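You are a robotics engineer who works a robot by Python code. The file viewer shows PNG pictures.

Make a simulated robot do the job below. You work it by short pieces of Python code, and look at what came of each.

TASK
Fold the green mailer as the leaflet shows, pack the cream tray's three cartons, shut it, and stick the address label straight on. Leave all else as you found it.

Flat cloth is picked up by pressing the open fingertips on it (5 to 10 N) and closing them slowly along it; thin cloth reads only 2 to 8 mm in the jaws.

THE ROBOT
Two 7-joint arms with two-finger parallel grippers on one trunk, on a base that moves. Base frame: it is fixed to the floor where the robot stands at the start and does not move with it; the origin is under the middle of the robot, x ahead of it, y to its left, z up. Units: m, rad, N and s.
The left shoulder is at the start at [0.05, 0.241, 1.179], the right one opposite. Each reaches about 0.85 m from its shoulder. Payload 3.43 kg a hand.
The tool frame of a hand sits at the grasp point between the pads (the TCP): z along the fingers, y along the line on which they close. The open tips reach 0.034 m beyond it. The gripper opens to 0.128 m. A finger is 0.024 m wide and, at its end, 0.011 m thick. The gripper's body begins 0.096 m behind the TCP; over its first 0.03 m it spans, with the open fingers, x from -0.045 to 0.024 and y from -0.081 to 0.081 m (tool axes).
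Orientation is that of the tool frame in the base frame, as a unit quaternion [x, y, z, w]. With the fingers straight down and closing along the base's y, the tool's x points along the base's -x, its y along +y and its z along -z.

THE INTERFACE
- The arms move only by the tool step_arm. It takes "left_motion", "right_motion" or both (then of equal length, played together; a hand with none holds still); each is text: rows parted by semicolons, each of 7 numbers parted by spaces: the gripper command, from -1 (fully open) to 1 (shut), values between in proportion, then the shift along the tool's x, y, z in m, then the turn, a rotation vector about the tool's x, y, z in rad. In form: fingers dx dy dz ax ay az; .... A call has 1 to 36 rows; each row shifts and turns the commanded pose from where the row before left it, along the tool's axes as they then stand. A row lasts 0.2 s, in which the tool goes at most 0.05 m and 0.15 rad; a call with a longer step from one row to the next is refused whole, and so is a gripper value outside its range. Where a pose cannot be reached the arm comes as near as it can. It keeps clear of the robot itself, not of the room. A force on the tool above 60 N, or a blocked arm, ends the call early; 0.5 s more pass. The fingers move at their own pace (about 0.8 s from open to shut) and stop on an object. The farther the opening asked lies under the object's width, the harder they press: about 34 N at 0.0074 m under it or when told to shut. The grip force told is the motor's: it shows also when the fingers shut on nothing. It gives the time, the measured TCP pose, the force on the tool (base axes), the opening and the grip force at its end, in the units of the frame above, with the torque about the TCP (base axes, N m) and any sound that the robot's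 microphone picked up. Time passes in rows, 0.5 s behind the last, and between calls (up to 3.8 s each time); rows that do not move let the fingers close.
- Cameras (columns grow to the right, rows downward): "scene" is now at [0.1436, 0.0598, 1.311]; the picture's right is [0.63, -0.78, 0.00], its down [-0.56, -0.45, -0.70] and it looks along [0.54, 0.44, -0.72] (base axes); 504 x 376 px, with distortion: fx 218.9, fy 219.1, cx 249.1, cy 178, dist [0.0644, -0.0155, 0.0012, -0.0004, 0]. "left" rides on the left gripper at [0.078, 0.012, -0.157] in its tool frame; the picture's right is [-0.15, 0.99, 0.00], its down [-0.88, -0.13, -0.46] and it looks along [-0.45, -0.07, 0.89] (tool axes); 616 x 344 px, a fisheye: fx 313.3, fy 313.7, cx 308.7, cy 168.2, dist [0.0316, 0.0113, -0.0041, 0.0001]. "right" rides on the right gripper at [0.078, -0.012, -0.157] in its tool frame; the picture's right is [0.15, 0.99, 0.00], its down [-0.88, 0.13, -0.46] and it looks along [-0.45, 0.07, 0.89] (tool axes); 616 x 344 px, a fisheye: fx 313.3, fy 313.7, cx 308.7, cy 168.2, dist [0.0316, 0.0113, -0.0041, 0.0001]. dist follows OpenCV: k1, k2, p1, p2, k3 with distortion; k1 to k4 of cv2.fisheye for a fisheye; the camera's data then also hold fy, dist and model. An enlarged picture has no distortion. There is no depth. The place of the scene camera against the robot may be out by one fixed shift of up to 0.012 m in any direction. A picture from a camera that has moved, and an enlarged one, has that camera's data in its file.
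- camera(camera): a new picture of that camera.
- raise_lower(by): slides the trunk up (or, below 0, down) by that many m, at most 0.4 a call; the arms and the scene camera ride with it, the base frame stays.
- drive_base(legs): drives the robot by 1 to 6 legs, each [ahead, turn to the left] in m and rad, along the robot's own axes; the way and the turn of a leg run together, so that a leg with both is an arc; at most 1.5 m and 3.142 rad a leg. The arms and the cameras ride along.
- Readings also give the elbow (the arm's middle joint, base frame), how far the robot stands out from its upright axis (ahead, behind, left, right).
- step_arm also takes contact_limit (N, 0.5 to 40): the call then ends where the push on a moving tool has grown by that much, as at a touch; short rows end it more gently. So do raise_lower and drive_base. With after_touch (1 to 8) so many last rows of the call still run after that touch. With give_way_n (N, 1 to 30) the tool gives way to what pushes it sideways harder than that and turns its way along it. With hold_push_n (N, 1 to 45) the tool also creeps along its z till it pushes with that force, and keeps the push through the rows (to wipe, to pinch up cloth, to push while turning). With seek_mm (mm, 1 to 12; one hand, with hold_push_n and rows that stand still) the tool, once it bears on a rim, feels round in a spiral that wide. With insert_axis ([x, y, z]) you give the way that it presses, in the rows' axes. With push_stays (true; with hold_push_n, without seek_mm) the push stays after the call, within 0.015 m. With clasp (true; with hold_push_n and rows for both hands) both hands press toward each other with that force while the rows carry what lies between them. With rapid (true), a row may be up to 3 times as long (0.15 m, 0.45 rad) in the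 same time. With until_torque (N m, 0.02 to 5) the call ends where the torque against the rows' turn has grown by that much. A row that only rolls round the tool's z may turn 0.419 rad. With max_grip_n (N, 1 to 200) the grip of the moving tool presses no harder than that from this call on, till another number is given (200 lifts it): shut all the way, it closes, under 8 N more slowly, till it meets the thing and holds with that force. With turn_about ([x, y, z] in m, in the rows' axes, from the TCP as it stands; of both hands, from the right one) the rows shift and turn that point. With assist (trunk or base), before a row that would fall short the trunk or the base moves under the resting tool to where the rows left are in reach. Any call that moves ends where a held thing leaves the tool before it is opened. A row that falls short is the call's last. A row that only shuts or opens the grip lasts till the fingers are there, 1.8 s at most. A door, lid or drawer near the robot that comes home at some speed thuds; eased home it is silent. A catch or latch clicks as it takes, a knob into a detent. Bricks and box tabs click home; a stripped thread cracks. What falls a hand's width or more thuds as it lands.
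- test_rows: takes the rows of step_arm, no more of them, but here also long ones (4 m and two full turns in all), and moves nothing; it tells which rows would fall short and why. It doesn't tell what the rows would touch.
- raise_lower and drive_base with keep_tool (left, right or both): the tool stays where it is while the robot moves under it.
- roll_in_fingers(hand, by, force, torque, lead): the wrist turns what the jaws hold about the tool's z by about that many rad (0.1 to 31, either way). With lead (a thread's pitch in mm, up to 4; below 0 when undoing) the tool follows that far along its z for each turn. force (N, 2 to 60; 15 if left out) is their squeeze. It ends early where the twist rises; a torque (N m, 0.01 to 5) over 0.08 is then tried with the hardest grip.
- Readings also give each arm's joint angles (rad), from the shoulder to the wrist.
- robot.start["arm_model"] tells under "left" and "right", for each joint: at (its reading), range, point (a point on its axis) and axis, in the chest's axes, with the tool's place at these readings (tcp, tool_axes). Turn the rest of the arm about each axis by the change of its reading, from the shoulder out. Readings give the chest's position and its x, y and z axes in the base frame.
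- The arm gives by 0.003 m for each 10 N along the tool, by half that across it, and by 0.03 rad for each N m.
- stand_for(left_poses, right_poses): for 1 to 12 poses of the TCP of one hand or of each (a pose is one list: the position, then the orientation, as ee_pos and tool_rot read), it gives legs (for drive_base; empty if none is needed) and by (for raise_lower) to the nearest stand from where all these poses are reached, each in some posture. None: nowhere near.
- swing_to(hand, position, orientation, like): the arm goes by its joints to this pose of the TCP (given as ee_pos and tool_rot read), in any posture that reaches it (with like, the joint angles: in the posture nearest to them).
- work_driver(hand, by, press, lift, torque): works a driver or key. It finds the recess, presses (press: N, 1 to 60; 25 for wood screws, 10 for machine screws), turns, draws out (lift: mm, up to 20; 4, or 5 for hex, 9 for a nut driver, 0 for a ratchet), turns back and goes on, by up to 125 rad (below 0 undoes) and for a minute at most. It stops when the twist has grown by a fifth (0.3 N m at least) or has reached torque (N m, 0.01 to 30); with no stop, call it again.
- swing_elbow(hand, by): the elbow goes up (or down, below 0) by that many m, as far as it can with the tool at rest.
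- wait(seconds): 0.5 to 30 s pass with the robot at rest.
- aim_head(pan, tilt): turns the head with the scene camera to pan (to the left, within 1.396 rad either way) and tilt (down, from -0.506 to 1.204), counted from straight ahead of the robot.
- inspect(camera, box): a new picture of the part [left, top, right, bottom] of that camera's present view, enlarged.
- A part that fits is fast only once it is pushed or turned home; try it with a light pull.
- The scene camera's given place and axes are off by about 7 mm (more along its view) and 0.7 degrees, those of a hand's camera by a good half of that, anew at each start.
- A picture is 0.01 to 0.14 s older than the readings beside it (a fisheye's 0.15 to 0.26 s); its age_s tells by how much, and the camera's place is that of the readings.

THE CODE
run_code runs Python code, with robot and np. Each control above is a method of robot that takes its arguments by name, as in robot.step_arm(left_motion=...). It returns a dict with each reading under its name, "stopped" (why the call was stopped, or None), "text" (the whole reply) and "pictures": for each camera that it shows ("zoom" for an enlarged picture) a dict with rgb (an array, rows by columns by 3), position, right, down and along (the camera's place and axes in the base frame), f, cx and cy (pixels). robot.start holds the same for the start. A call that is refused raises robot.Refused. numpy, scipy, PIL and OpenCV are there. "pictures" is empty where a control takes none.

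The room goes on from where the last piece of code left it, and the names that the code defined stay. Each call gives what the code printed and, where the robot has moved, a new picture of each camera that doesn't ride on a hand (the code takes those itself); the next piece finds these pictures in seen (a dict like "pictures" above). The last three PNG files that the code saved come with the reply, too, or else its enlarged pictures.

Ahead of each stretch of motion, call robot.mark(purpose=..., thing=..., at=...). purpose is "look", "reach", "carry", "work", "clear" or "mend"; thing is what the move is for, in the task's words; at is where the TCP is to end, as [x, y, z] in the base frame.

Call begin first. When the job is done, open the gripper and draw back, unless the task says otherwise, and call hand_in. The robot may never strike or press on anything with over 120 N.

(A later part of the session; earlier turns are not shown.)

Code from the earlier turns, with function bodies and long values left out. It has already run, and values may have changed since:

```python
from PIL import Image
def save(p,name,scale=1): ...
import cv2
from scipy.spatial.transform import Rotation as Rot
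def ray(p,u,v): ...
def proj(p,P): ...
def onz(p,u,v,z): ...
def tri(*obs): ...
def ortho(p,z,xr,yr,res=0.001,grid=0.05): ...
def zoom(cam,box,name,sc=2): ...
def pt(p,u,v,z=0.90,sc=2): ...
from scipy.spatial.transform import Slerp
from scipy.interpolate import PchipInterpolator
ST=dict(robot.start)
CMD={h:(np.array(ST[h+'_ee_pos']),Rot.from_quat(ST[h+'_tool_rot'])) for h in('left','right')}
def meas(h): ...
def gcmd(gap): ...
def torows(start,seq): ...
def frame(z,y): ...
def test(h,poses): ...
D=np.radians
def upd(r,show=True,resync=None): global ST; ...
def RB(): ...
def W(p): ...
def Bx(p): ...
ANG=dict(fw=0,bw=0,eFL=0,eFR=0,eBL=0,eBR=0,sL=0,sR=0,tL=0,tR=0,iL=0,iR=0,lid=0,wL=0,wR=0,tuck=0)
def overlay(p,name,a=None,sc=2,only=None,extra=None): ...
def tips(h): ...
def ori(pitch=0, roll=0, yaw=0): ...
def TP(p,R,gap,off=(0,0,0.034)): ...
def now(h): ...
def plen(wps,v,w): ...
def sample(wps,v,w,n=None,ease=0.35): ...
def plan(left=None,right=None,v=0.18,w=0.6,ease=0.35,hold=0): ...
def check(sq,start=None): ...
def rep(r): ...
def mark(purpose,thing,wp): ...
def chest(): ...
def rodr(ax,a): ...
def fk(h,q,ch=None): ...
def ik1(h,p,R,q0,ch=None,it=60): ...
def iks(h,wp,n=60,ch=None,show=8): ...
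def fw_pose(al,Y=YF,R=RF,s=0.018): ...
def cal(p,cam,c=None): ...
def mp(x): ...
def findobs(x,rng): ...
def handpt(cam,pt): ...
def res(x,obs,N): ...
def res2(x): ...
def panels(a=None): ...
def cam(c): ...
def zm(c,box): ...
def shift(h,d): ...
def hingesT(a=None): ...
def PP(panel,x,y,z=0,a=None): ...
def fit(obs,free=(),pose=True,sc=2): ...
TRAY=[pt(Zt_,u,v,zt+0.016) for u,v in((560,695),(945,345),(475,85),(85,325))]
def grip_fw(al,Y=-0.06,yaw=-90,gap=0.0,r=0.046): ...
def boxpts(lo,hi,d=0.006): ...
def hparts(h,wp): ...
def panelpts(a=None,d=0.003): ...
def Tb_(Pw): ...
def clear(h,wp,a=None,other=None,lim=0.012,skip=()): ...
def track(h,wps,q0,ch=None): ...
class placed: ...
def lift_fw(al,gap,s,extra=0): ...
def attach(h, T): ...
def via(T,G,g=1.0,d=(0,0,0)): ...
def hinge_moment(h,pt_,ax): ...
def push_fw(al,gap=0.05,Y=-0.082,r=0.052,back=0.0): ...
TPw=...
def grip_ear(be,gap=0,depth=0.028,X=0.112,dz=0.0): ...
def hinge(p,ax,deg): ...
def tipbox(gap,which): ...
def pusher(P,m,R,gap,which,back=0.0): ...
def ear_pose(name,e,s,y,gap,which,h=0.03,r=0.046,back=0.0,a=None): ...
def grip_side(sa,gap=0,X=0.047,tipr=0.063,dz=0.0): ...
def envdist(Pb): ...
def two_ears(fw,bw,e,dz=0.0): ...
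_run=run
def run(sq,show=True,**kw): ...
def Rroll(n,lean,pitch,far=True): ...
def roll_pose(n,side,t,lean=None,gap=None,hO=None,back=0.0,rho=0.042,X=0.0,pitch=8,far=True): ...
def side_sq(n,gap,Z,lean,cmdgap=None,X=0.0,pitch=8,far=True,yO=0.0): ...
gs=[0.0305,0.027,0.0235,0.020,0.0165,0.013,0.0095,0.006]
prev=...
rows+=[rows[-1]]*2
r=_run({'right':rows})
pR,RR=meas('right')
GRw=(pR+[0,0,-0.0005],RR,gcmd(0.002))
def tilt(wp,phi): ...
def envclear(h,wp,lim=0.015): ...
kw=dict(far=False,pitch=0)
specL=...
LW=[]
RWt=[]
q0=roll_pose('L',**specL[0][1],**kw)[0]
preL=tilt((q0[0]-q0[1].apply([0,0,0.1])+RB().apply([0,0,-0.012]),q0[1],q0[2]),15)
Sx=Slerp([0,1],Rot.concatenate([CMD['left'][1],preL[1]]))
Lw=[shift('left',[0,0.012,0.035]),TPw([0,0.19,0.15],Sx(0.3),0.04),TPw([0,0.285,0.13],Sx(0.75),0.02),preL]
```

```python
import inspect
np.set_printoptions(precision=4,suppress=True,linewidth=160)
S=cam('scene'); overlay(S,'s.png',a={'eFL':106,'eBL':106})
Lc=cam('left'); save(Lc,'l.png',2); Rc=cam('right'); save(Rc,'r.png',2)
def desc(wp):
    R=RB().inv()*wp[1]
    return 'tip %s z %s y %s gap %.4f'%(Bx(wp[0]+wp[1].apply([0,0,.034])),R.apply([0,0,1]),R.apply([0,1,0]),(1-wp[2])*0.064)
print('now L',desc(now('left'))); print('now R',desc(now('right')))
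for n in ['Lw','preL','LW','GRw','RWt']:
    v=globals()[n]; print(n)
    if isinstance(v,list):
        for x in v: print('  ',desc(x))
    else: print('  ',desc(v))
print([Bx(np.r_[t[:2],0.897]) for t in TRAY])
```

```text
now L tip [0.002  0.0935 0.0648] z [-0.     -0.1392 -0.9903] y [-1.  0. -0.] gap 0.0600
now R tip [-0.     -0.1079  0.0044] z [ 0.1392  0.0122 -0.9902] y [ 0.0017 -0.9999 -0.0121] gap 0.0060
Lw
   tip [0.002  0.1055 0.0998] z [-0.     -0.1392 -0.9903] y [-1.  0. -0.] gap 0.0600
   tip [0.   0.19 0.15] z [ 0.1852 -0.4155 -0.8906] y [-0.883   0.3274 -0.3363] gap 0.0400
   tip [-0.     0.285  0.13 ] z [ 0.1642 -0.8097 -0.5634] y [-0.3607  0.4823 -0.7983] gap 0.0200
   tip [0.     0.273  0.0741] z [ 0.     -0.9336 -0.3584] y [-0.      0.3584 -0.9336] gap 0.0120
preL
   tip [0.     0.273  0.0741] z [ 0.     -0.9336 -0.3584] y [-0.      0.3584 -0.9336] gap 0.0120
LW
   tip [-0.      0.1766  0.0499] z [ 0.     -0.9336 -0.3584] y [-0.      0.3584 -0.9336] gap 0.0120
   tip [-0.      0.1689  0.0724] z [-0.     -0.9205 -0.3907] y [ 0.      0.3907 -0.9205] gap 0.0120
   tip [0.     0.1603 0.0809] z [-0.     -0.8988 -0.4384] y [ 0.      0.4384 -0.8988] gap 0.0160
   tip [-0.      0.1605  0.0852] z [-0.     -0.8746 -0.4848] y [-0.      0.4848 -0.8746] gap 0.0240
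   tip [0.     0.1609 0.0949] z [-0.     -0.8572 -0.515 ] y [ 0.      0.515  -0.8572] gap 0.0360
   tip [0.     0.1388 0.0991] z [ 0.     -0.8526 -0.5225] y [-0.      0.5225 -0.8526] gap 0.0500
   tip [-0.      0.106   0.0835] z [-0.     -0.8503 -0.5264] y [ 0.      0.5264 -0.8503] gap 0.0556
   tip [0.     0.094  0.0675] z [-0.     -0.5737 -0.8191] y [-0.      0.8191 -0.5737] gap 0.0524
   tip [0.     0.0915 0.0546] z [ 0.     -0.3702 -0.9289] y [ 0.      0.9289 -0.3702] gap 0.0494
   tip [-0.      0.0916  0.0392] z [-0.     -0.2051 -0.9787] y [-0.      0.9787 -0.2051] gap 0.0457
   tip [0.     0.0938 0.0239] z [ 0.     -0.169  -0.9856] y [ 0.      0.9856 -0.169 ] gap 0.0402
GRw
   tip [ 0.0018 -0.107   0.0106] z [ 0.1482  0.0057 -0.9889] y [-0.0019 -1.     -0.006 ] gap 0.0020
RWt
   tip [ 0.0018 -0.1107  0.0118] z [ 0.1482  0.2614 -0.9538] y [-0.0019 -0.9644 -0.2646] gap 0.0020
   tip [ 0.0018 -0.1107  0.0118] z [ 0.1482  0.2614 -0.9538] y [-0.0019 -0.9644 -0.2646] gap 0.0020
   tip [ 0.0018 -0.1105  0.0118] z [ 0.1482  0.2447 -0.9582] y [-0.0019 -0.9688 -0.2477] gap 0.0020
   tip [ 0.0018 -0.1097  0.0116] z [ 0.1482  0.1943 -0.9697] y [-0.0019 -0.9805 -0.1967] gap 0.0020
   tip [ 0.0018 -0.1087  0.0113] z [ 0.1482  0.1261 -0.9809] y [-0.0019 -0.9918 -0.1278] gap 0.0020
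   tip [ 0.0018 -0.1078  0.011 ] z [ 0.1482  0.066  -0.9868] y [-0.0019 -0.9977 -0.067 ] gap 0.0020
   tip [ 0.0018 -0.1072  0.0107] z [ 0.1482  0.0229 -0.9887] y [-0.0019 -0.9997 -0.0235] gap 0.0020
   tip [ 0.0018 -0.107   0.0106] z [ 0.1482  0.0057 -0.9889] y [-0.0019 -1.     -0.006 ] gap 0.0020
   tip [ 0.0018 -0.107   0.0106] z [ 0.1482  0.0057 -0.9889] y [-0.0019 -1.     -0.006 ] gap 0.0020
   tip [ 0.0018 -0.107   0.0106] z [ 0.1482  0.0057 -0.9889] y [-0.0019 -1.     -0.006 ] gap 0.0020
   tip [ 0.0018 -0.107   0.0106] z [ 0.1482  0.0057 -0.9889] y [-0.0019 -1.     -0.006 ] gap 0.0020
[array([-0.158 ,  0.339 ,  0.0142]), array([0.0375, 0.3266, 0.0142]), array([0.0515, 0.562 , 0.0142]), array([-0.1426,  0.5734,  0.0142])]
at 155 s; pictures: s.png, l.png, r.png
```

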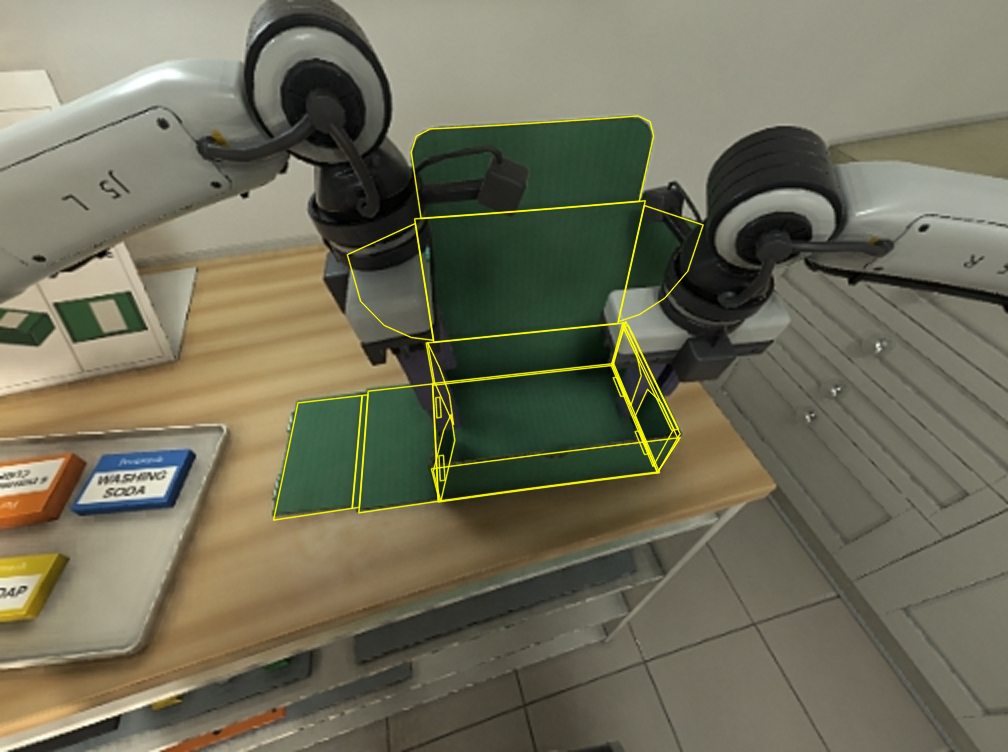

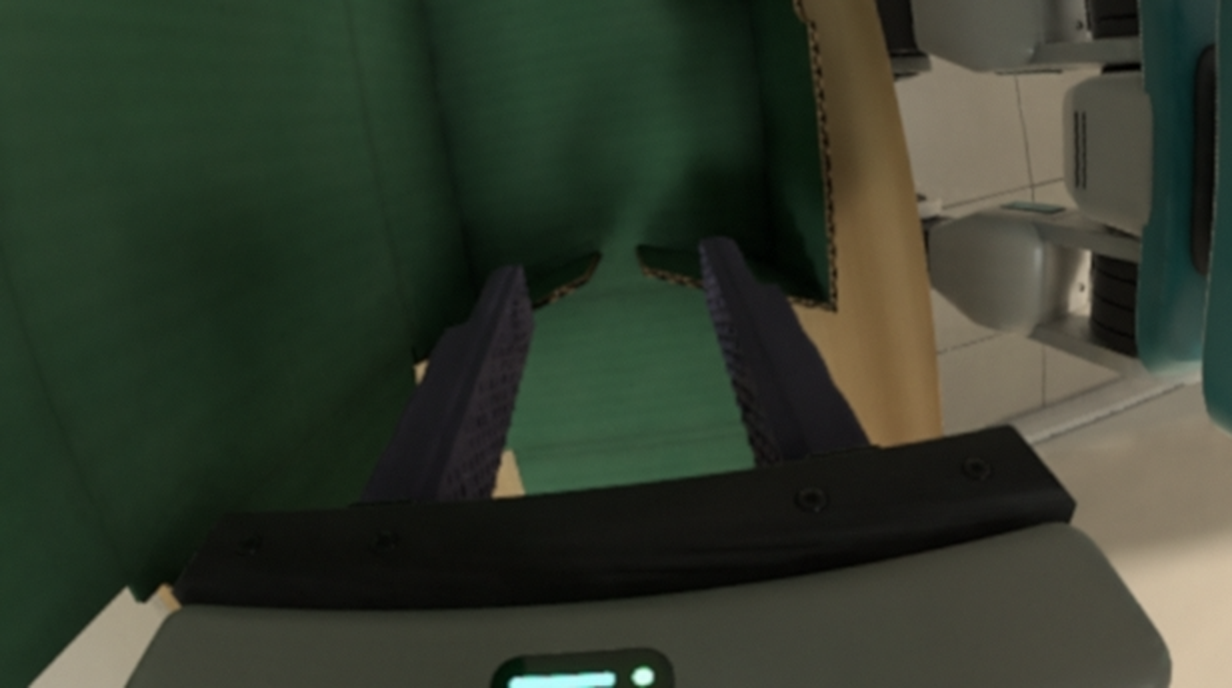

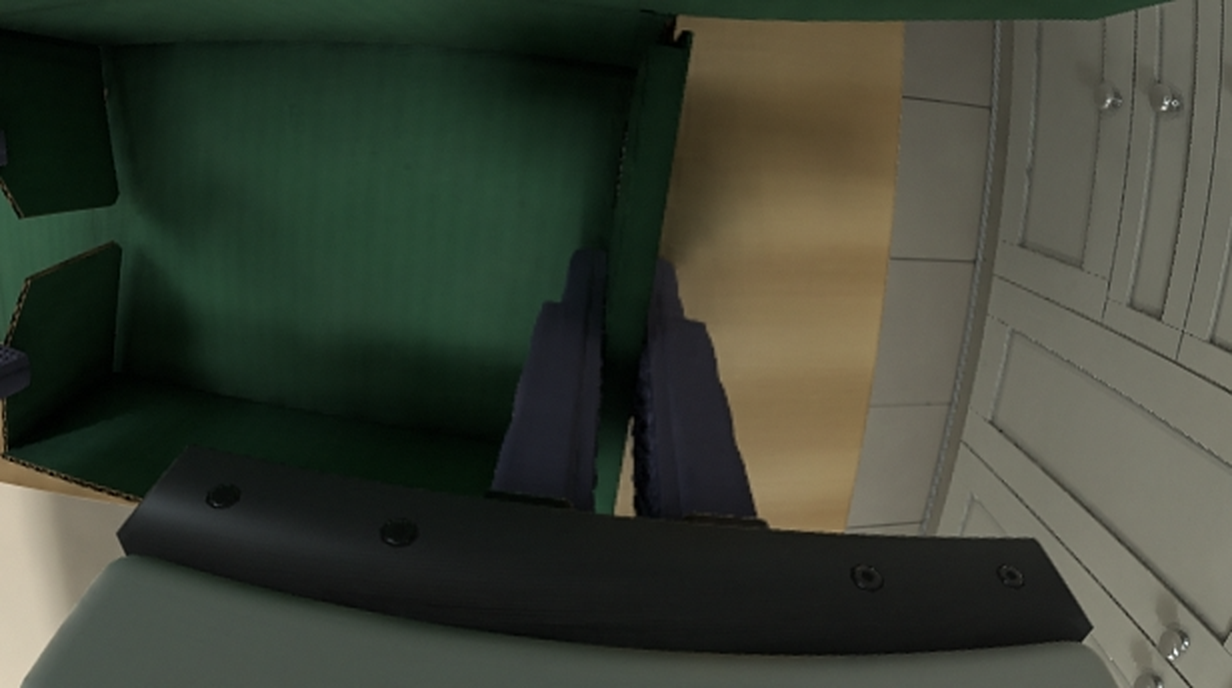

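```python
def plansync(wl,wr,v=0.18,w=0.6,ease=0.35,hold=0,tmin=None):
    WL=[now('left')]+list(wl); WR_=[now('right')]+list(wr)
    seg=np.maximum(plen(WL,v,w),plen(WR_,v,w))
    if tmin is not None: seg=np.maximum(seg,tmin)
    s=np.r_[0,np.cumsum(seg)]; T=s[-1]; n=max(1,int(np.ceil((T+ease)/0.2)))
    while True:
        tt=np.linspace(0,1,400); e=min(0.45,max(ease,1e-3)/(n*0.2)); vel=np.minimum(1,np.minimum(tt/e,(1-tt)/e)+0.15); u=np.r_[0,np.cumsum((vel[1:]+vel[:-1])/2)]; u*=T/u[-1]
        us=np.clip(np.interp(np.arange(1,n+1)/n,tt,u),0,T); sq={}
        for h,wps in(('left',WL),('right',WR_)):
            Pp=PchipInterpolator(s,np.array([x[0] for x in wps])); Sl=Slerp(s,Rot.concatenate([x[1] for x in wps]))
            sq[h]=[(Pp(x),Sl(x),float(np.interp(x,s,[q[2] for q in wps]))) for x in us]
        if all(plen([now(h)]+q,0.049,0.147).max()<=1 for h,q in sq.items()): break
        n+=1
    return {h:q+[q[-1]]*hold for h,q in sq.items()}
tl=[21,20,17.5,13,8,4,1,0,0,0,0]
specL2=[(t,s) for t,(_,s) in zip(tl,specL)]
LW=[];RWt=[]
for phi,s in specL2:
    q,a,lean,gap=roll_pose('L',**s,**kw); LW.append(tilt(q,phi)); RWt.append(tilt(GRw,phi))
    print(phi,s['side'],s['t'],'lean %.0f gap %.3f'%(lean,gap),desc(LW[-1])[:34],clear('left',q,a,other=GRw,skip=('table','tray','cartons','leaflet')),envclear('left',LW[-1],0.03),envclear('right',RWt[-1],0.012))
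preL=(LW[0][0]-LW[0][1].apply([0,0,0.112]),LW[0][1],LW[0][2]); print(desc(preL),envclear('left',preL,0.04))
preL=(W(Bx(preL[0])+[0,0.004,-0.02]),preL[1],preL[2]); print(desc(preL),envclear('left',preL,0.05))
```

```text
21 0 0 lean 84 gap 0.012 tip [0.     0.1694 0.0799] z [ 0.  ['f--sL 8', 'f--tL 8', 'f--iL 1'] [] ['f+-table 8']
20 14 3 lean 82 gap 0.012 tip [-0.      0.1613  0.0967] z [- ['f--sL 2', 'f--tL 3', 'f--iL 0'] [] ['f+-table 8']
17.5 30 0 lean 78 gap 0.016 tip [0.     0.1546 0.0975] z [ 0.  ['f--sL 1', 'f--tL 4', 'f--iL 5'] [] ['f+-table 9']
13 46 2 lean 72 gap 0.024 tip [-0.      0.1572  0.0947] z [  ['f--sL 1', 'f--tL 1', 'f--iL 3'] [] ['f+-table 9']
8 60 10 lean 66 gap 0.036 tip [-0.      0.1591  0.0997] z [- ['f--iL 1'] [] ['f+-table 10', 'f--table 12']
4 72 30 lean 62 gap 0.050 tip [0.     0.1379 0.1012] z [ 0.  ['f--iL 2'] [] ['f+-table 10', 'f--table 11']
1 82 58 lean 59 gap 0.056 tip [-0.      0.106   0.0835] z [- ['f+-eFL 1', 'f+-eBL 1', 'f+-sL 2', 'f--iL 2'] [] ['f+-table 11', 'f--table 11']
0 88 88 lean 35 gap 0.052 tip [0.     0.094  0.0675] z [-0.  ['f+-eFL 2', 'f+-eBL 1', 'f+-sL 2', 'f--iL 2'] [] ['f+-table 11', 'f--table 11']
0 89 112 lean 22 gap 0.049 tip [0.     0.0915 0.0546] z [ 0.  ['f+-eFL 3', 'f+-eBL 2', 'f+-sL 2', 'f+-tL 12', 'f--iL 2'] [] ['f+-table 11', 'f--table 11']
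0 89.5 133 lean 12 gap 0.046 tip [-0.      0.0916  0.0392] z [- ['f+-eFL 2', 'f+-eBL 2', 'f+-sL 2', 'f+-tL 9', 'f--iL 2'] [] ['f+-table 11', 'f--table 11']
0 90 148 lean 10 gap 0.040 tip [0.     0.0938 0.0239] z [ 0.  ['f+-eFL 1', 'f+-eBL 1', 'f+-sL 2', 'f+-tL 11', 'f--iL 3'] ['f+-table 21', 'f--table 29'] ['f+-table 11', 'f--table 11']
tip [0.     0.2692 0.1308] z [ 0.    -0.891 -0.454] y [-0.     0.454 -0.891] gap 0.0120 []
tip [0.     0.2732 0.1108] z [ 0.    -0.891 -0.454] y [-0.     0.454 -0.891] gap 0.0120 []
at 155 s; pictures: none, as the robot has not moved
```

```python
Rp=preL[1]
wl=[Lw[0],Lw[1],TPw([0,0.272,0.14],Slerp([0,1],Rot.concatenate([Lw[1][1],Rp]))(0.7),0.02),TPw([0,0.268,0.118],Rp,0.012)]
wr=[GRw,tilt(GRw,2),tilt(GRw,10),tilt(GRw,21)]
sq=plansync(wl,wr,v=0.16,w=0.6)
n=len(sq['left']); print(n,check(sq))
for i in range(n):
    l,r_=sq['left'][i],sq['right'][i]; phi=np.degrees((r_[1]*GRw[1].inv()).magnitude())
    a={'eFL':80,'eBL':80}
    print(i,'%.1f'%phi,desc(l)[:32],clear('left',tilt(l,-phi),a,other=GRw,skip=('table','tray','cartons','leaflet'),lim=0.015),envclear('left',l,0.03))
print(track('left',sq['left']+LW,np.array(ST['left_joint angles']))[0],track('right',sq['right']+RWt,np.array(ST['right_joint angles']))[0])
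```

```text
18 every row is in reach
0 0.4 tip [0.0021 0.0972 0.0795] z [-0 ['body-lid 7', 'body-tuck 7', 'body-wL 8', 'f+-eFL 10', 'f--eBL 10'] []
1 0.1 tip [0.0022 0.1073 0.1025] z [ 0 ['body-tuck 12'] []
2 0.5 tip [0.0026 0.1222 0.118 ] z [ 0 [] []
3 0.9 tip [0.0019 0.1414 0.1314] z [ 0 [] []
4 1.3 tip [0.0007 0.1619 0.1418] z [ 0 [] []
5 1.7 tip [-0.      0.1806  0.1483] z  [] []
6 2.4 tip [0.0001 0.1954 0.1503] z [ 0 [] []
7 3.5 tip [0.0005 0.2101 0.1506] z [ 0 [] []
8 4.5 tip [0.0009 0.2252 0.1502] z [ 0 [] []
9 5.6 tip [0.0012 0.2397 0.1492] z [ 0 [] []
10 6.7 tip [0.0013 0.2526 0.1476] z [ 0 [] []
11 7.7 tip [0.0013 0.2629 0.1455] z [ 0 [] []
12 8.8 tip [0.0009 0.2697 0.1431] z [ 0 [] []
13 9.8 tip [0.0001 0.2721 0.1404] z [ 0 [] []
14 12.9 tip [-0.0006  0.2711  0.1363] z  [] []
15 16.3 tip [-0.0008  0.2699  0.1295] z  [] []
16 19.5 tip [-0.0004  0.2687  0.1217] z  [] []
17 21.0 tip [0.    0.268 0.118] z [ 0.   [] []
0.152329693165707 0.39749206710719776
at 155 s; pictures: scene
```

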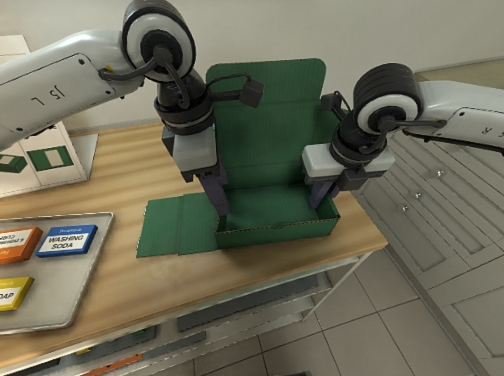

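```python
m,qs=track('left',sq['left']+LW,np.array(ST['left_joint angles']))
for i in list(range(0,len(qs),3)):
    _,_,pts,_=fk('left',qs[i]); print(i,np.round(qs[i],2),'elbow',np.round(pts[3],2),'wrist',np.round(pts[5],2),np.round(Bx(pts[5]),2))
print(ST['left_elbow'] if 'left_elbow' in ST else [k for k in ST])
```

```text
0 [ 1.44  0.35 -1.26  1.75 -1.62  1.72 -0.19] elbow [0.41 0.45 1.15] wrist [0.56 0.21 1.23] [0.   0.13 0.35]
3 [ 1.46  0.57 -1.12  1.95 -1.56  1.69 -0.4 ] elbow [0.36 0.51 1.16] wrist [0.51 0.27 1.27] [-0.03  0.21  0.39]
6 [ 1.32  0.9  -0.95  2.13 -1.5   1.52 -0.82] elbow [0.27 0.56 1.14] wrist [0.46 0.36 1.27] [-0.05  0.31  0.39]
9 [ 1.1   1.18 -0.8   2.14 -1.32  1.28 -1.41] elbow [0.18 0.59 1.13] wrist [0.43 0.45 1.24] [-0.06  0.4   0.36]
12 [ 0.88  1.34 -0.72  2.02 -1.03  1.14 -2.09] elbow [0.13 0.59 1.14] wrist [0.42 0.52 1.2 ] [-0.04  0.47  0.32]
15 [ 0.74  1.29 -0.69  1.87 -0.83  1.18 -2.64] elbow [0.14 0.59 1.12] wrist [0.43 0.55 1.15] [-0.02  0.5   0.27]
18 [ 0.73  1.03 -0.82  1.89 -1.02  1.04 -2.68] elbow [0.19 0.57 1.06] wrist [0.48 0.47 1.09] [0.   0.41 0.2 ]
21 [ 0.84  1.01 -0.86  1.93 -1.11  1.06 -2.52] elbow [0.21 0.57 1.07] wrist [0.48 0.45 1.12] [0.   0.39 0.23]
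24 [ 0.88  0.88 -0.94  1.95 -1.26  1.   -2.39] elbow [0.24 0.55 1.05] wrist [0.5  0.4  1.11] [0.   0.34 0.23]
27 [ 1.41  0.41 -1.36  1.8  -1.64  1.54 -1.78] elbow [0.39 0.47 1.14] wrist [0.55 0.22 1.19] [-0.    0.15  0.3 ]
[0.4065, 0.4529, 1.1434]
at 155 s; pictures: none, as the robot has not moved
```

```python
mark('reach','left side wall flap of the green mailer',wl[-1])
r=run(sq)
S=cam('scene'); save(S,'s.png',2); Lc=cam('left'); save(Lc,'l.png',2)
```

```text
t 158.9 stopped: None ["left joints allow a turn about the tool's z of: [0.175, -6.109]", "right joints allow a turn about the tool's z of: [2.094, -3.84]"]
  left tip [0.0008 0.2689 0.1182] err [0.0008 0.0009 0.0002] 0.006 F [-0.1  0.1  0. ] T [-0.02 -0.02  0.06] gap 0.0122 grip 0.1 q [0.71, 1.223, -0.693, 1.773, -0.784, 1.251, -2.852]
  right tip [ 0.0019 -0.1103  0.0114] err [-0.      0.0021 -0.0007] 0.007 F [-0.7  0.3  0.3] T [-0.1   0.11  0.  ] gap 0.0087 grip 34.0 q [1.216, 1.162, -1.288, 2.105, -1.606, 1.215, 0.925]
  chest [0.1725, 0.0383, 1.1796]
at 159 s; pictures: scene, s.png, l.png
```

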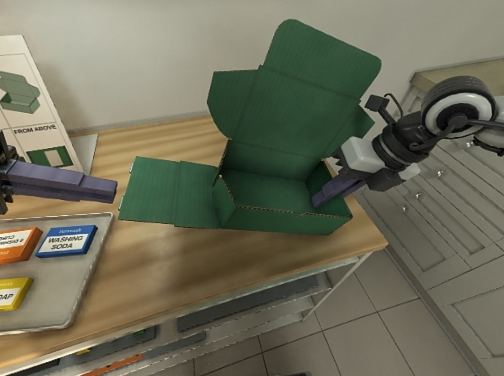

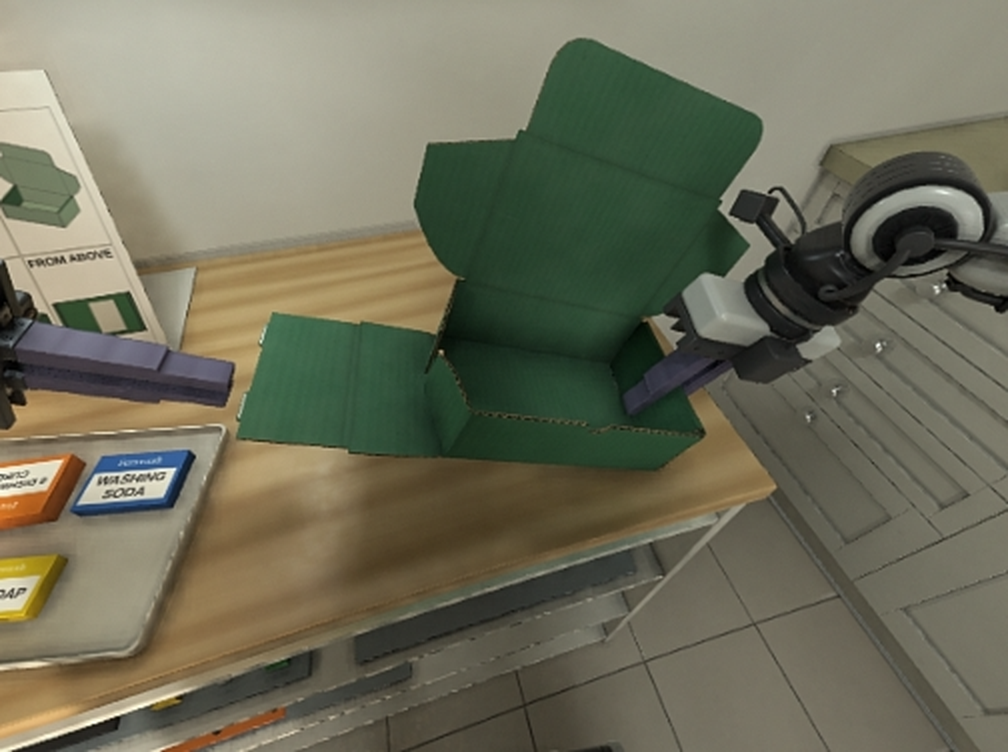

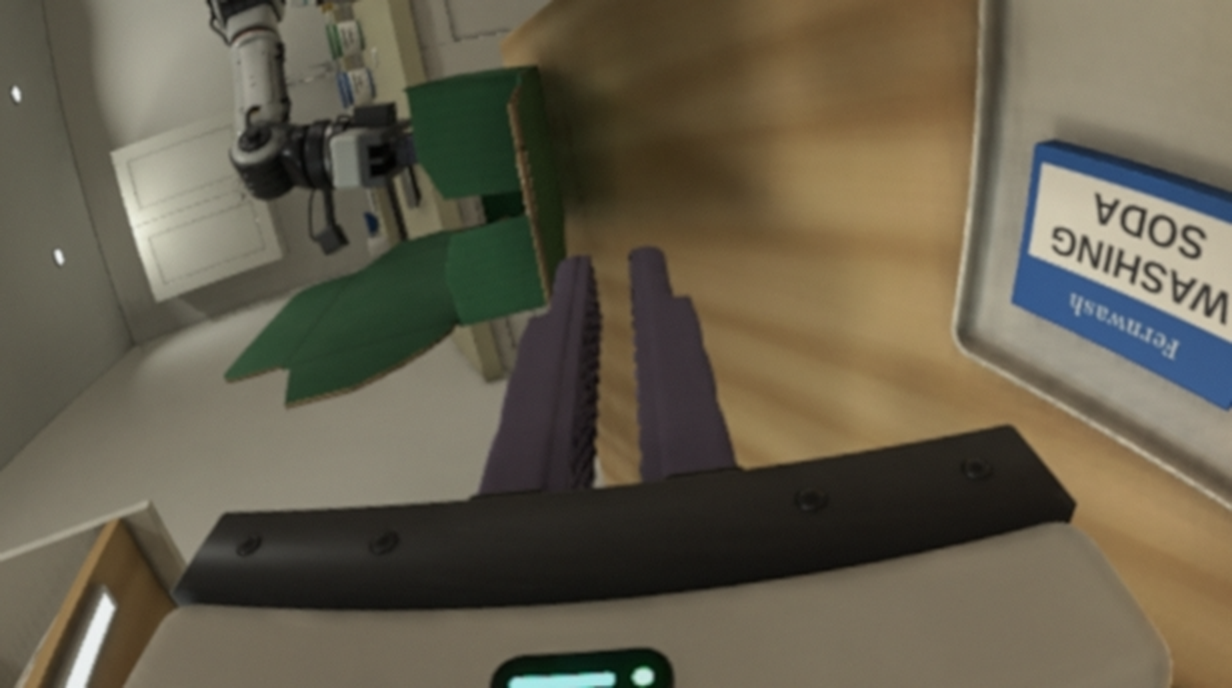

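```python
def Wt(P,phi):
    c=W([0,-0.1136,-0.003]); Q=Rot.from_rotvec(RB().apply([1,0,0])*D(phi)); return c+Q.apply(W(P)-c)
def overlayT(p,name,phi,a=None,sc=2,extra=None):
    im=cv2.resize(np.ascontiguousarray(p['rgb']),None,fx=sc,fy=sc,interpolation=cv2.INTER_CUBIC)
    for n,P in panels(a).items():
        Q=np.concatenate([np.linspace(P[i],P[(i+1)%len(P)],8) for i in range(len(P))])
        uv=(proj(p,Wt(Q,phi))+0.5)*sc-0.5
        if np.isfinite(uv).all(): cv2.polylines(im,[np.int32(np.clip(uv,-5000,5000)*16)],True,(255,255,0),1,cv2.LINE_AA,4)
    for q in (extra if extra is not None else []):
        uv=(proj(p,q)[0]+0.5)*sc-0.5
        if np.isfinite(uv).all(): cv2.circle(im,tuple(np.int32(uv)),3,(255,0,0),-1)
    Image.fromarray(im).save(name)
overlayT(S,'s.png',21,extra=tips('left')); overlayT(Lc,'l.png',21,extra=tips('left'))
LcA=Lc; SA=S
```

```text
at 159 s; pictures: s.png, l.png
```

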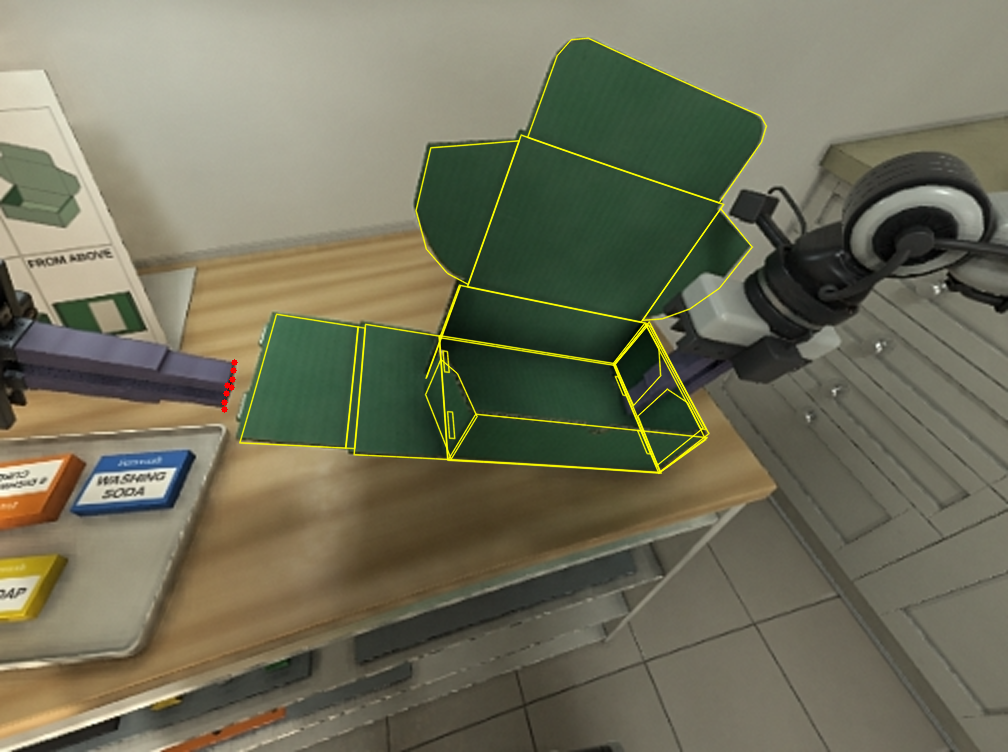

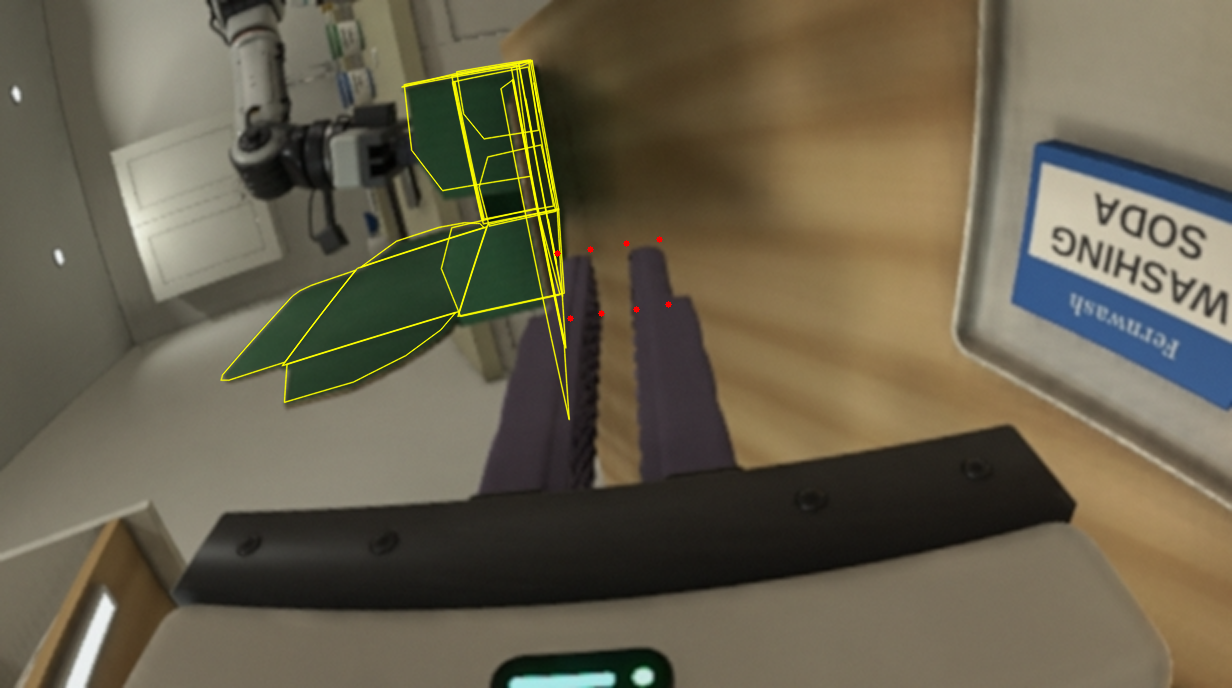

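```python
Zf=zm('scene',[255,180,345,247]); save(Zf,'z.png',2)
mid=TPw([0,0.228,0.097],Rp,0.012)
wl=[mid]+LW[:8]; wr=[RWt[0]]+RWt[:8]
sq=plansync(wl,wr,v=0.11,w=0.45,tmin=[0,0,.45,.45,.45,.45,.5,.6,.6])
print(len(sq['left']),check(sq))
mark('work','left side wall of the green mailer',wl[-1])
r=run(sq)
S=cam('scene'); a={'sL':88,'tL':44,'iL':44,'eFL':88,'eBL':88}; overlay(S,'s.png',a); Lc=cam('left'); overlay(Lc,'l.png',a)
```

```text
26 every row is in reach
t 164.7 stopped: None ["left joints allow a turn about the tool's z of: [0.873, -4.887]", "right joints allow a turn about the tool's z of: [1.745, -4.189]"]
  left tip [-0.0004  0.0955  0.0681] err [-0.0004  0.0015  0.0007] 0.002 F [-0.2  2.9  1.4] T [-0.   -0.01  0.03] gap 0.0521 grip 0.5 q [1.189, 0.689, -1.129, 1.944, -1.541, 1.286, -1.981]
  right tip [ 0.002  -0.1084  0.0102] err [ 0.0002 -0.0011 -0.0004] 0.008 F [-0.7 -2.8  0.9] T [-0.12 -0.23 -0.11] gap 0.0087 grip 33.4 q [1.374, 0.871, -1.412, 2.108, -1.817, 1.59, 1.216]
  chest [0.1711, 0.0364, 1.1813]
at 165 s; pictures: scene, z.png, s.png, l.png
```

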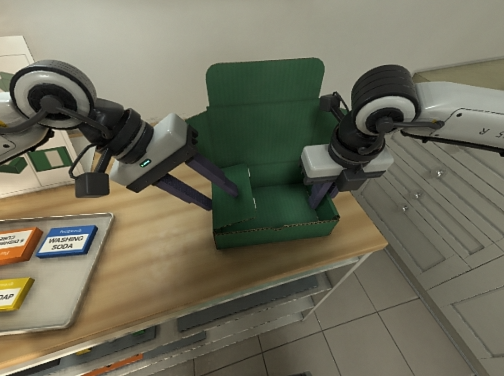

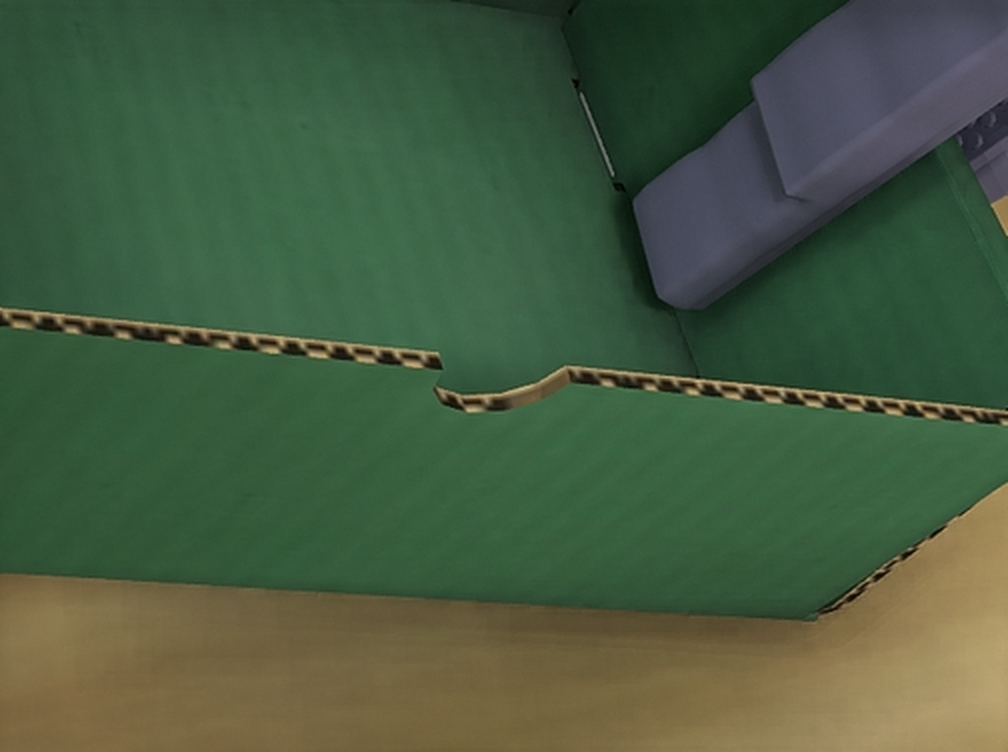

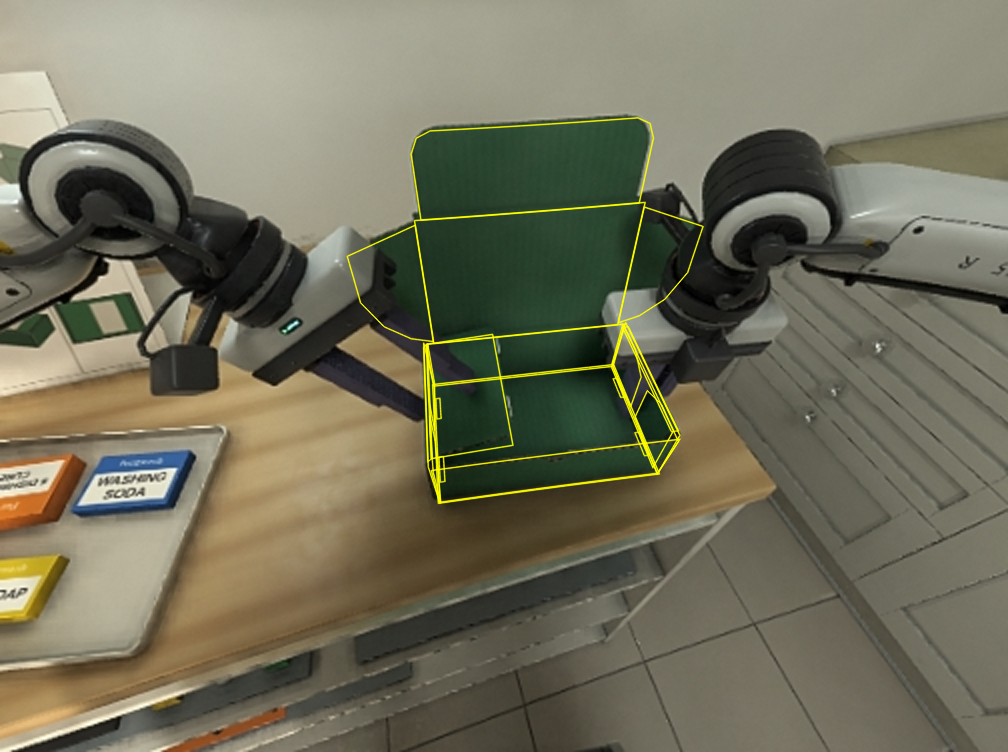

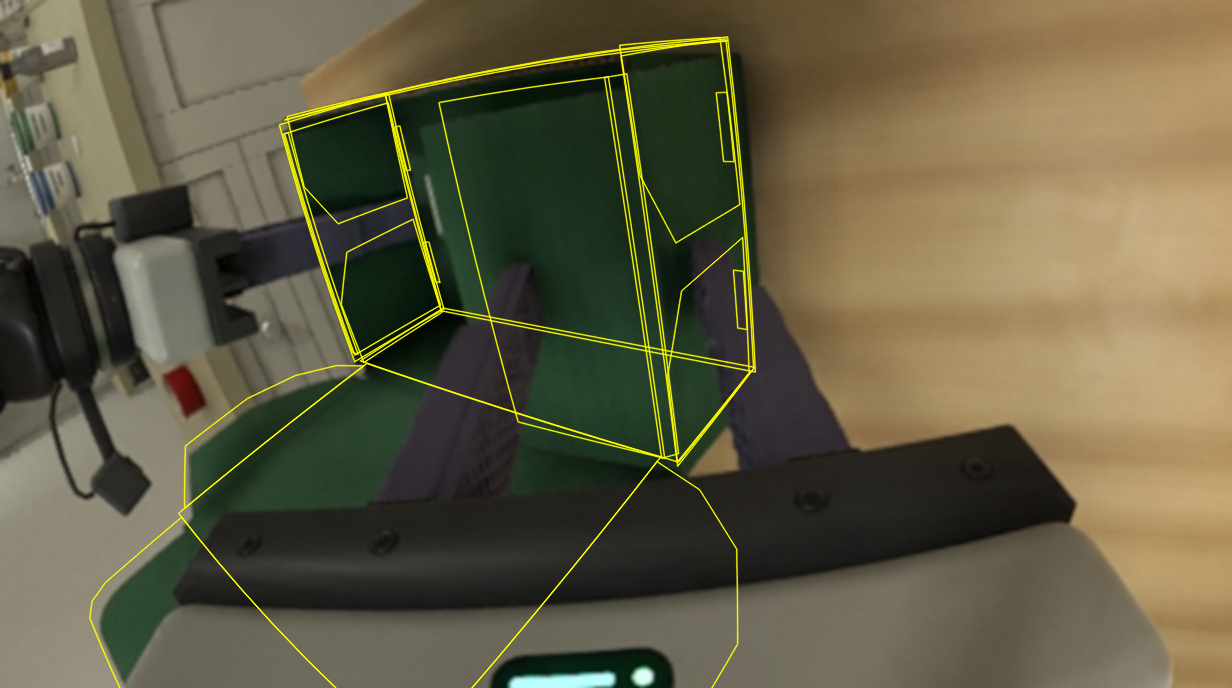

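```python
wl=LW[8:]
sq=plan(left=wl,v=0.06,w=0.3)
print(len(sq['left']),check(sq))
mark('work','left inner wall of the green mailer',wl[-1])
r=run(sq)
S=cam('scene'); a={'sL':90,'tL':74,'iL':74,'eFL':90,'eBL':90}; overlay(S,'s.png',a); Lc=cam('left'); overlay(Lc,'l.png',a); Rc=zm('right',[0,0,308,172]); overlay(Rc,'r.png',a)
```

```text
10 every row is in reach
t 167.2 stopped: None ["left joints allow a turn about the tool's z of: [1.222, -4.887]"]
  left tip [-0.0004  0.0965  0.0274] err [-0.0003  0.0023  0.0036] 0.012 F [-0.7  6.5  5.7] T [ 0.21 -0.    0.03] gap 0.0401 grip 4.3 q [1.375, 0.391, -1.354, 1.787, -1.688, 1.592, -1.773]
  right tip [ 0.0023 -0.1089  0.0102] err [ 0.0004 -0.0016 -0.0004] 0.011 F [ 0.2 -4.9  0.1] T [-0.15  0.    0.05] gap 0.0087 grip 34.6 q [1.374, 0.871, -1.412, 2.107, -1.817, 1.59, 1.216]
  chest [0.1708, 0.0363, 1.1813]
at 167 s; pictures: scene, s.png, l.png, r.png
```

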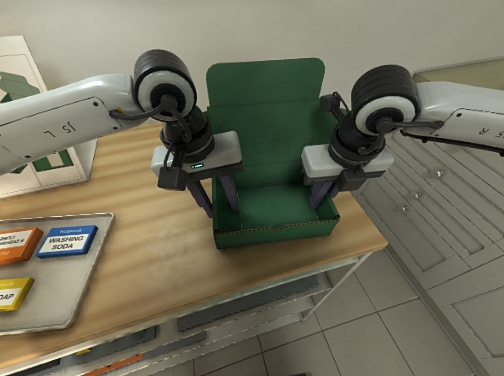

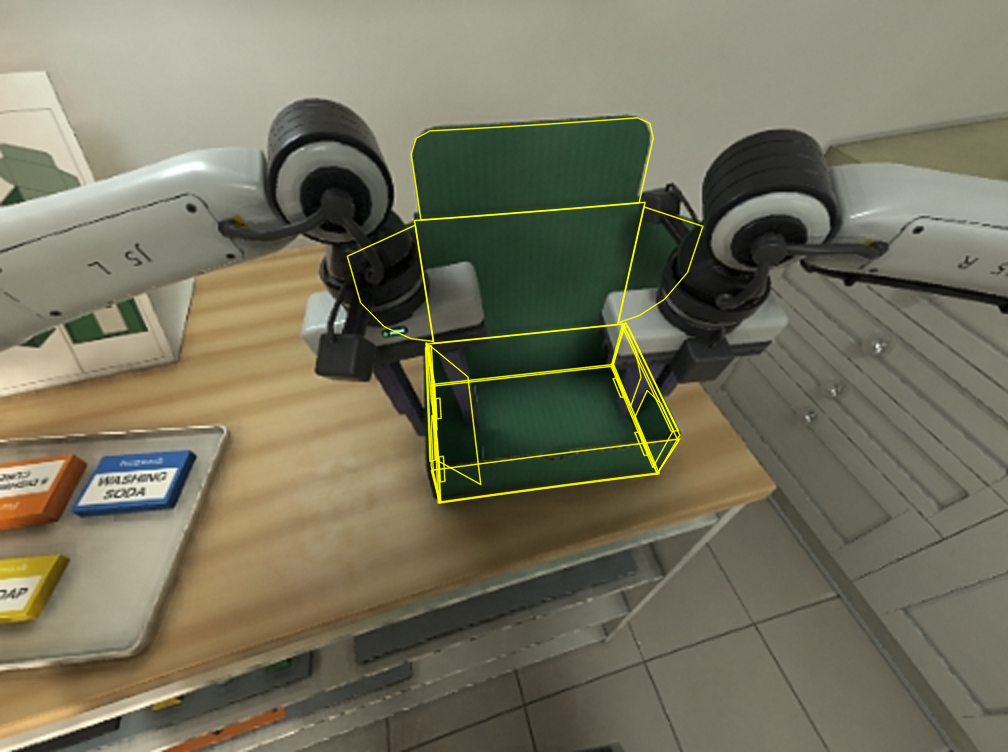

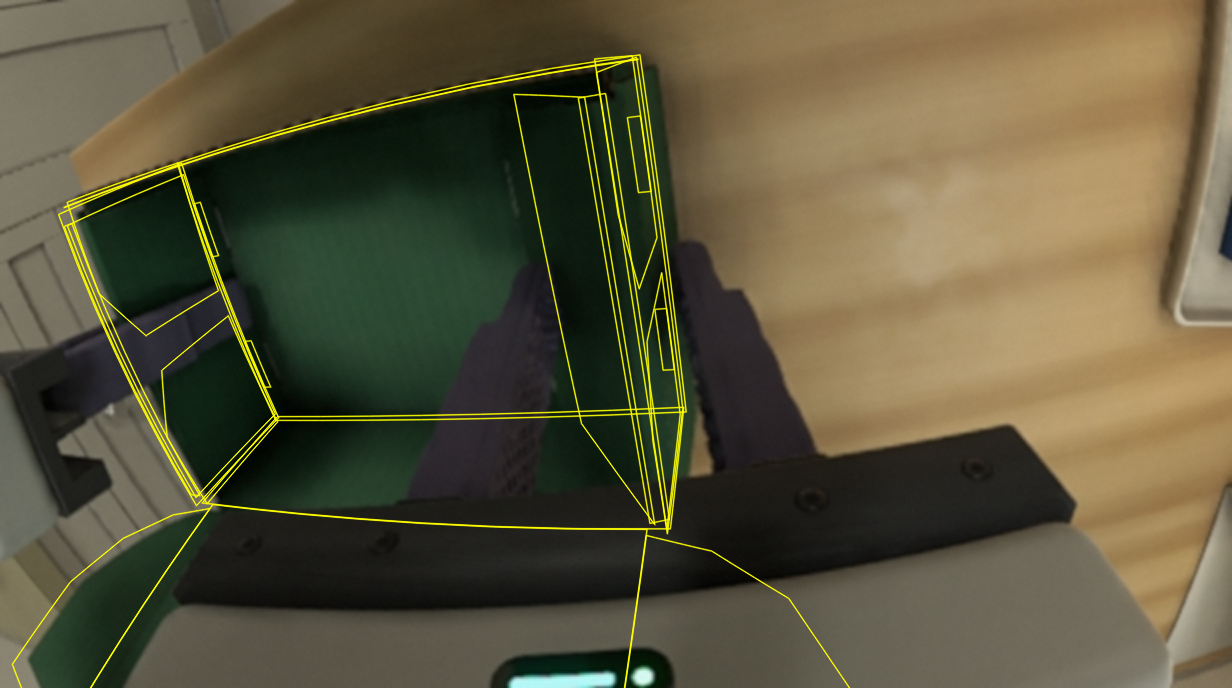

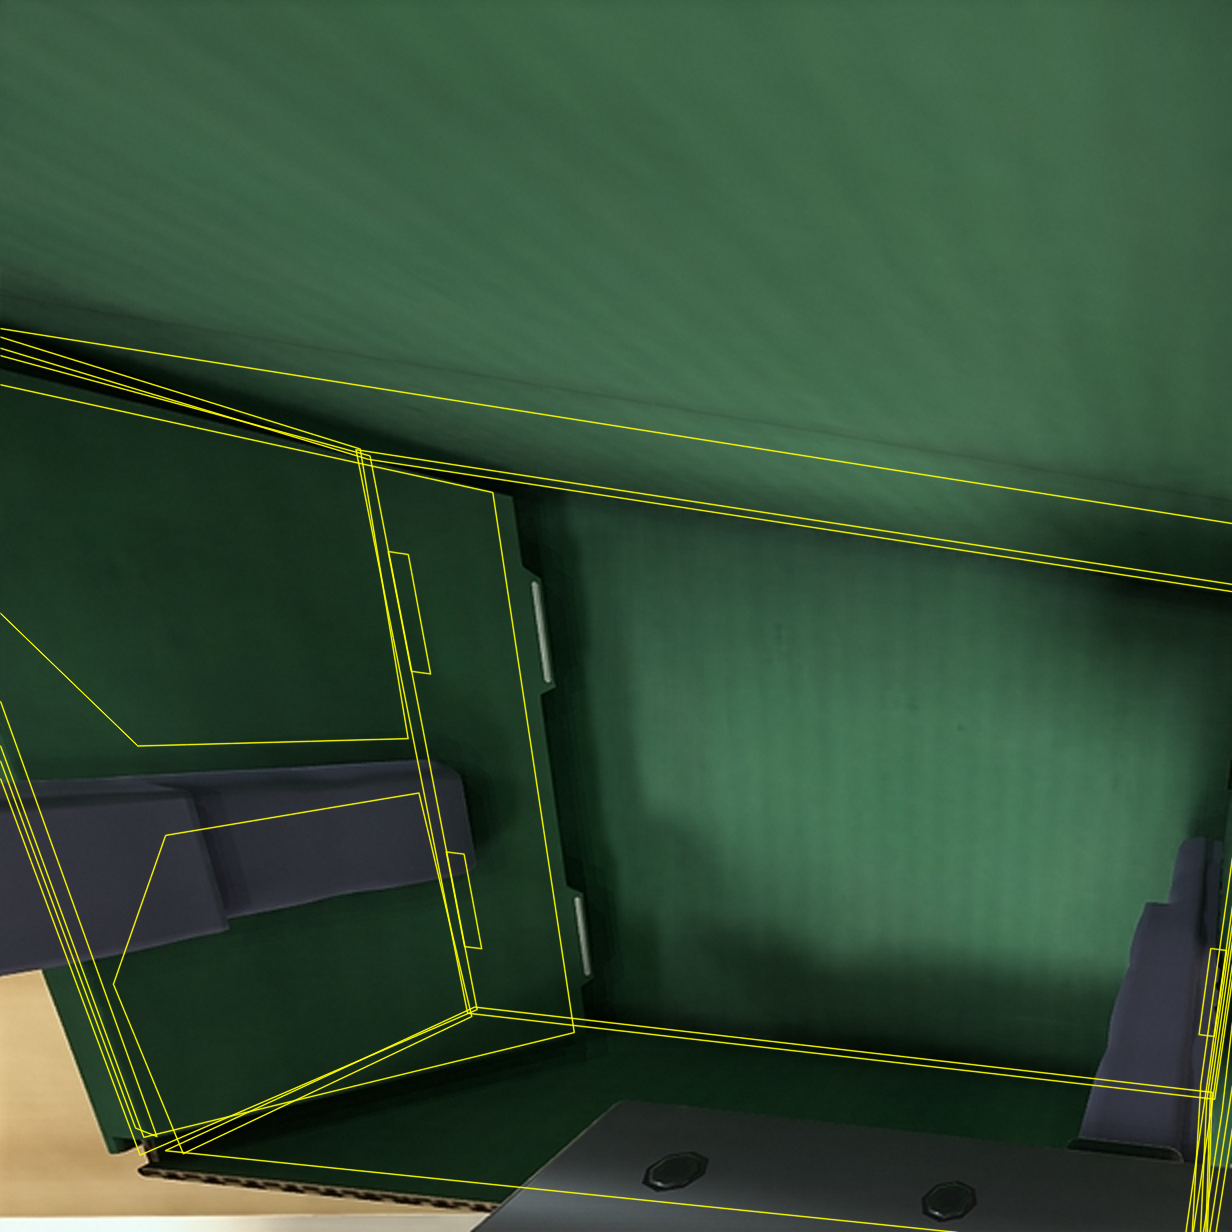

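```python
kwL=dict(far=False,pitch=0,yO=0.003)
wl=[side_sq('L',0.0372,0.018,4,**kwL),side_sq('L',0.0336,0.0135,-1.5,**kwL)]
for q in wl: print(desc(q),clear('left',q,{'sL':90,'tL':78,'iL':78,'eFL':90,'eBL':90},other=GRw,lim=0.012,skip=('sL','tL','iL','eFL','eBL')))
sq=plan(left=wl,v=0.03,w=0.25)
mark('work','left inner wall of the green mailer',wl[-1])
r=run(sq)
Rc=zm('right',[0,0,308,172]); save(Rc,'r.png',2); Lc=zm('left',[200,10,400,200]); save(Lc,'l.png',2)
```

```text
tip [0.     0.098  0.0193] z [ 0.     -0.0698 -0.9976] y [ 0.      0.9976 -0.0698] gap 0.0372 []
tip [0.     0.0998 0.0131] z [ 0.      0.0262 -0.9997] y [0.     0.9997 0.0262] gap 0.0336 []
t 168.9 stopped: None ["left joints allow a turn about the tool's z of: [1.222, -4.712]"]
  left tip [-0.0005  0.102   0.015 ] err [-0.0005  0.0022  0.002 ] 0.006 F [1.1 6.9 3.4] T [-0.18 -0.02  0.01] gap 0.0319 grip 3.6 q [1.422, 0.265, -1.438, 1.688, -1.707, 1.703, -1.735]
  right tip [ 0.0023 -0.1083  0.0102] err [ 0.0005 -0.0011 -0.0004] 0.006 F [-0.3 -5.  -0.6] T [-0.13  0.03  0.08] gap 0.0087 grip 34.3 q [1.372, 0.873, -1.412, 2.107, -1.817, 1.588, 1.216]
  chest [0.171, 0.0366, 1.1814]
at 169 s; pictures: scene, r.png, l.png
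```

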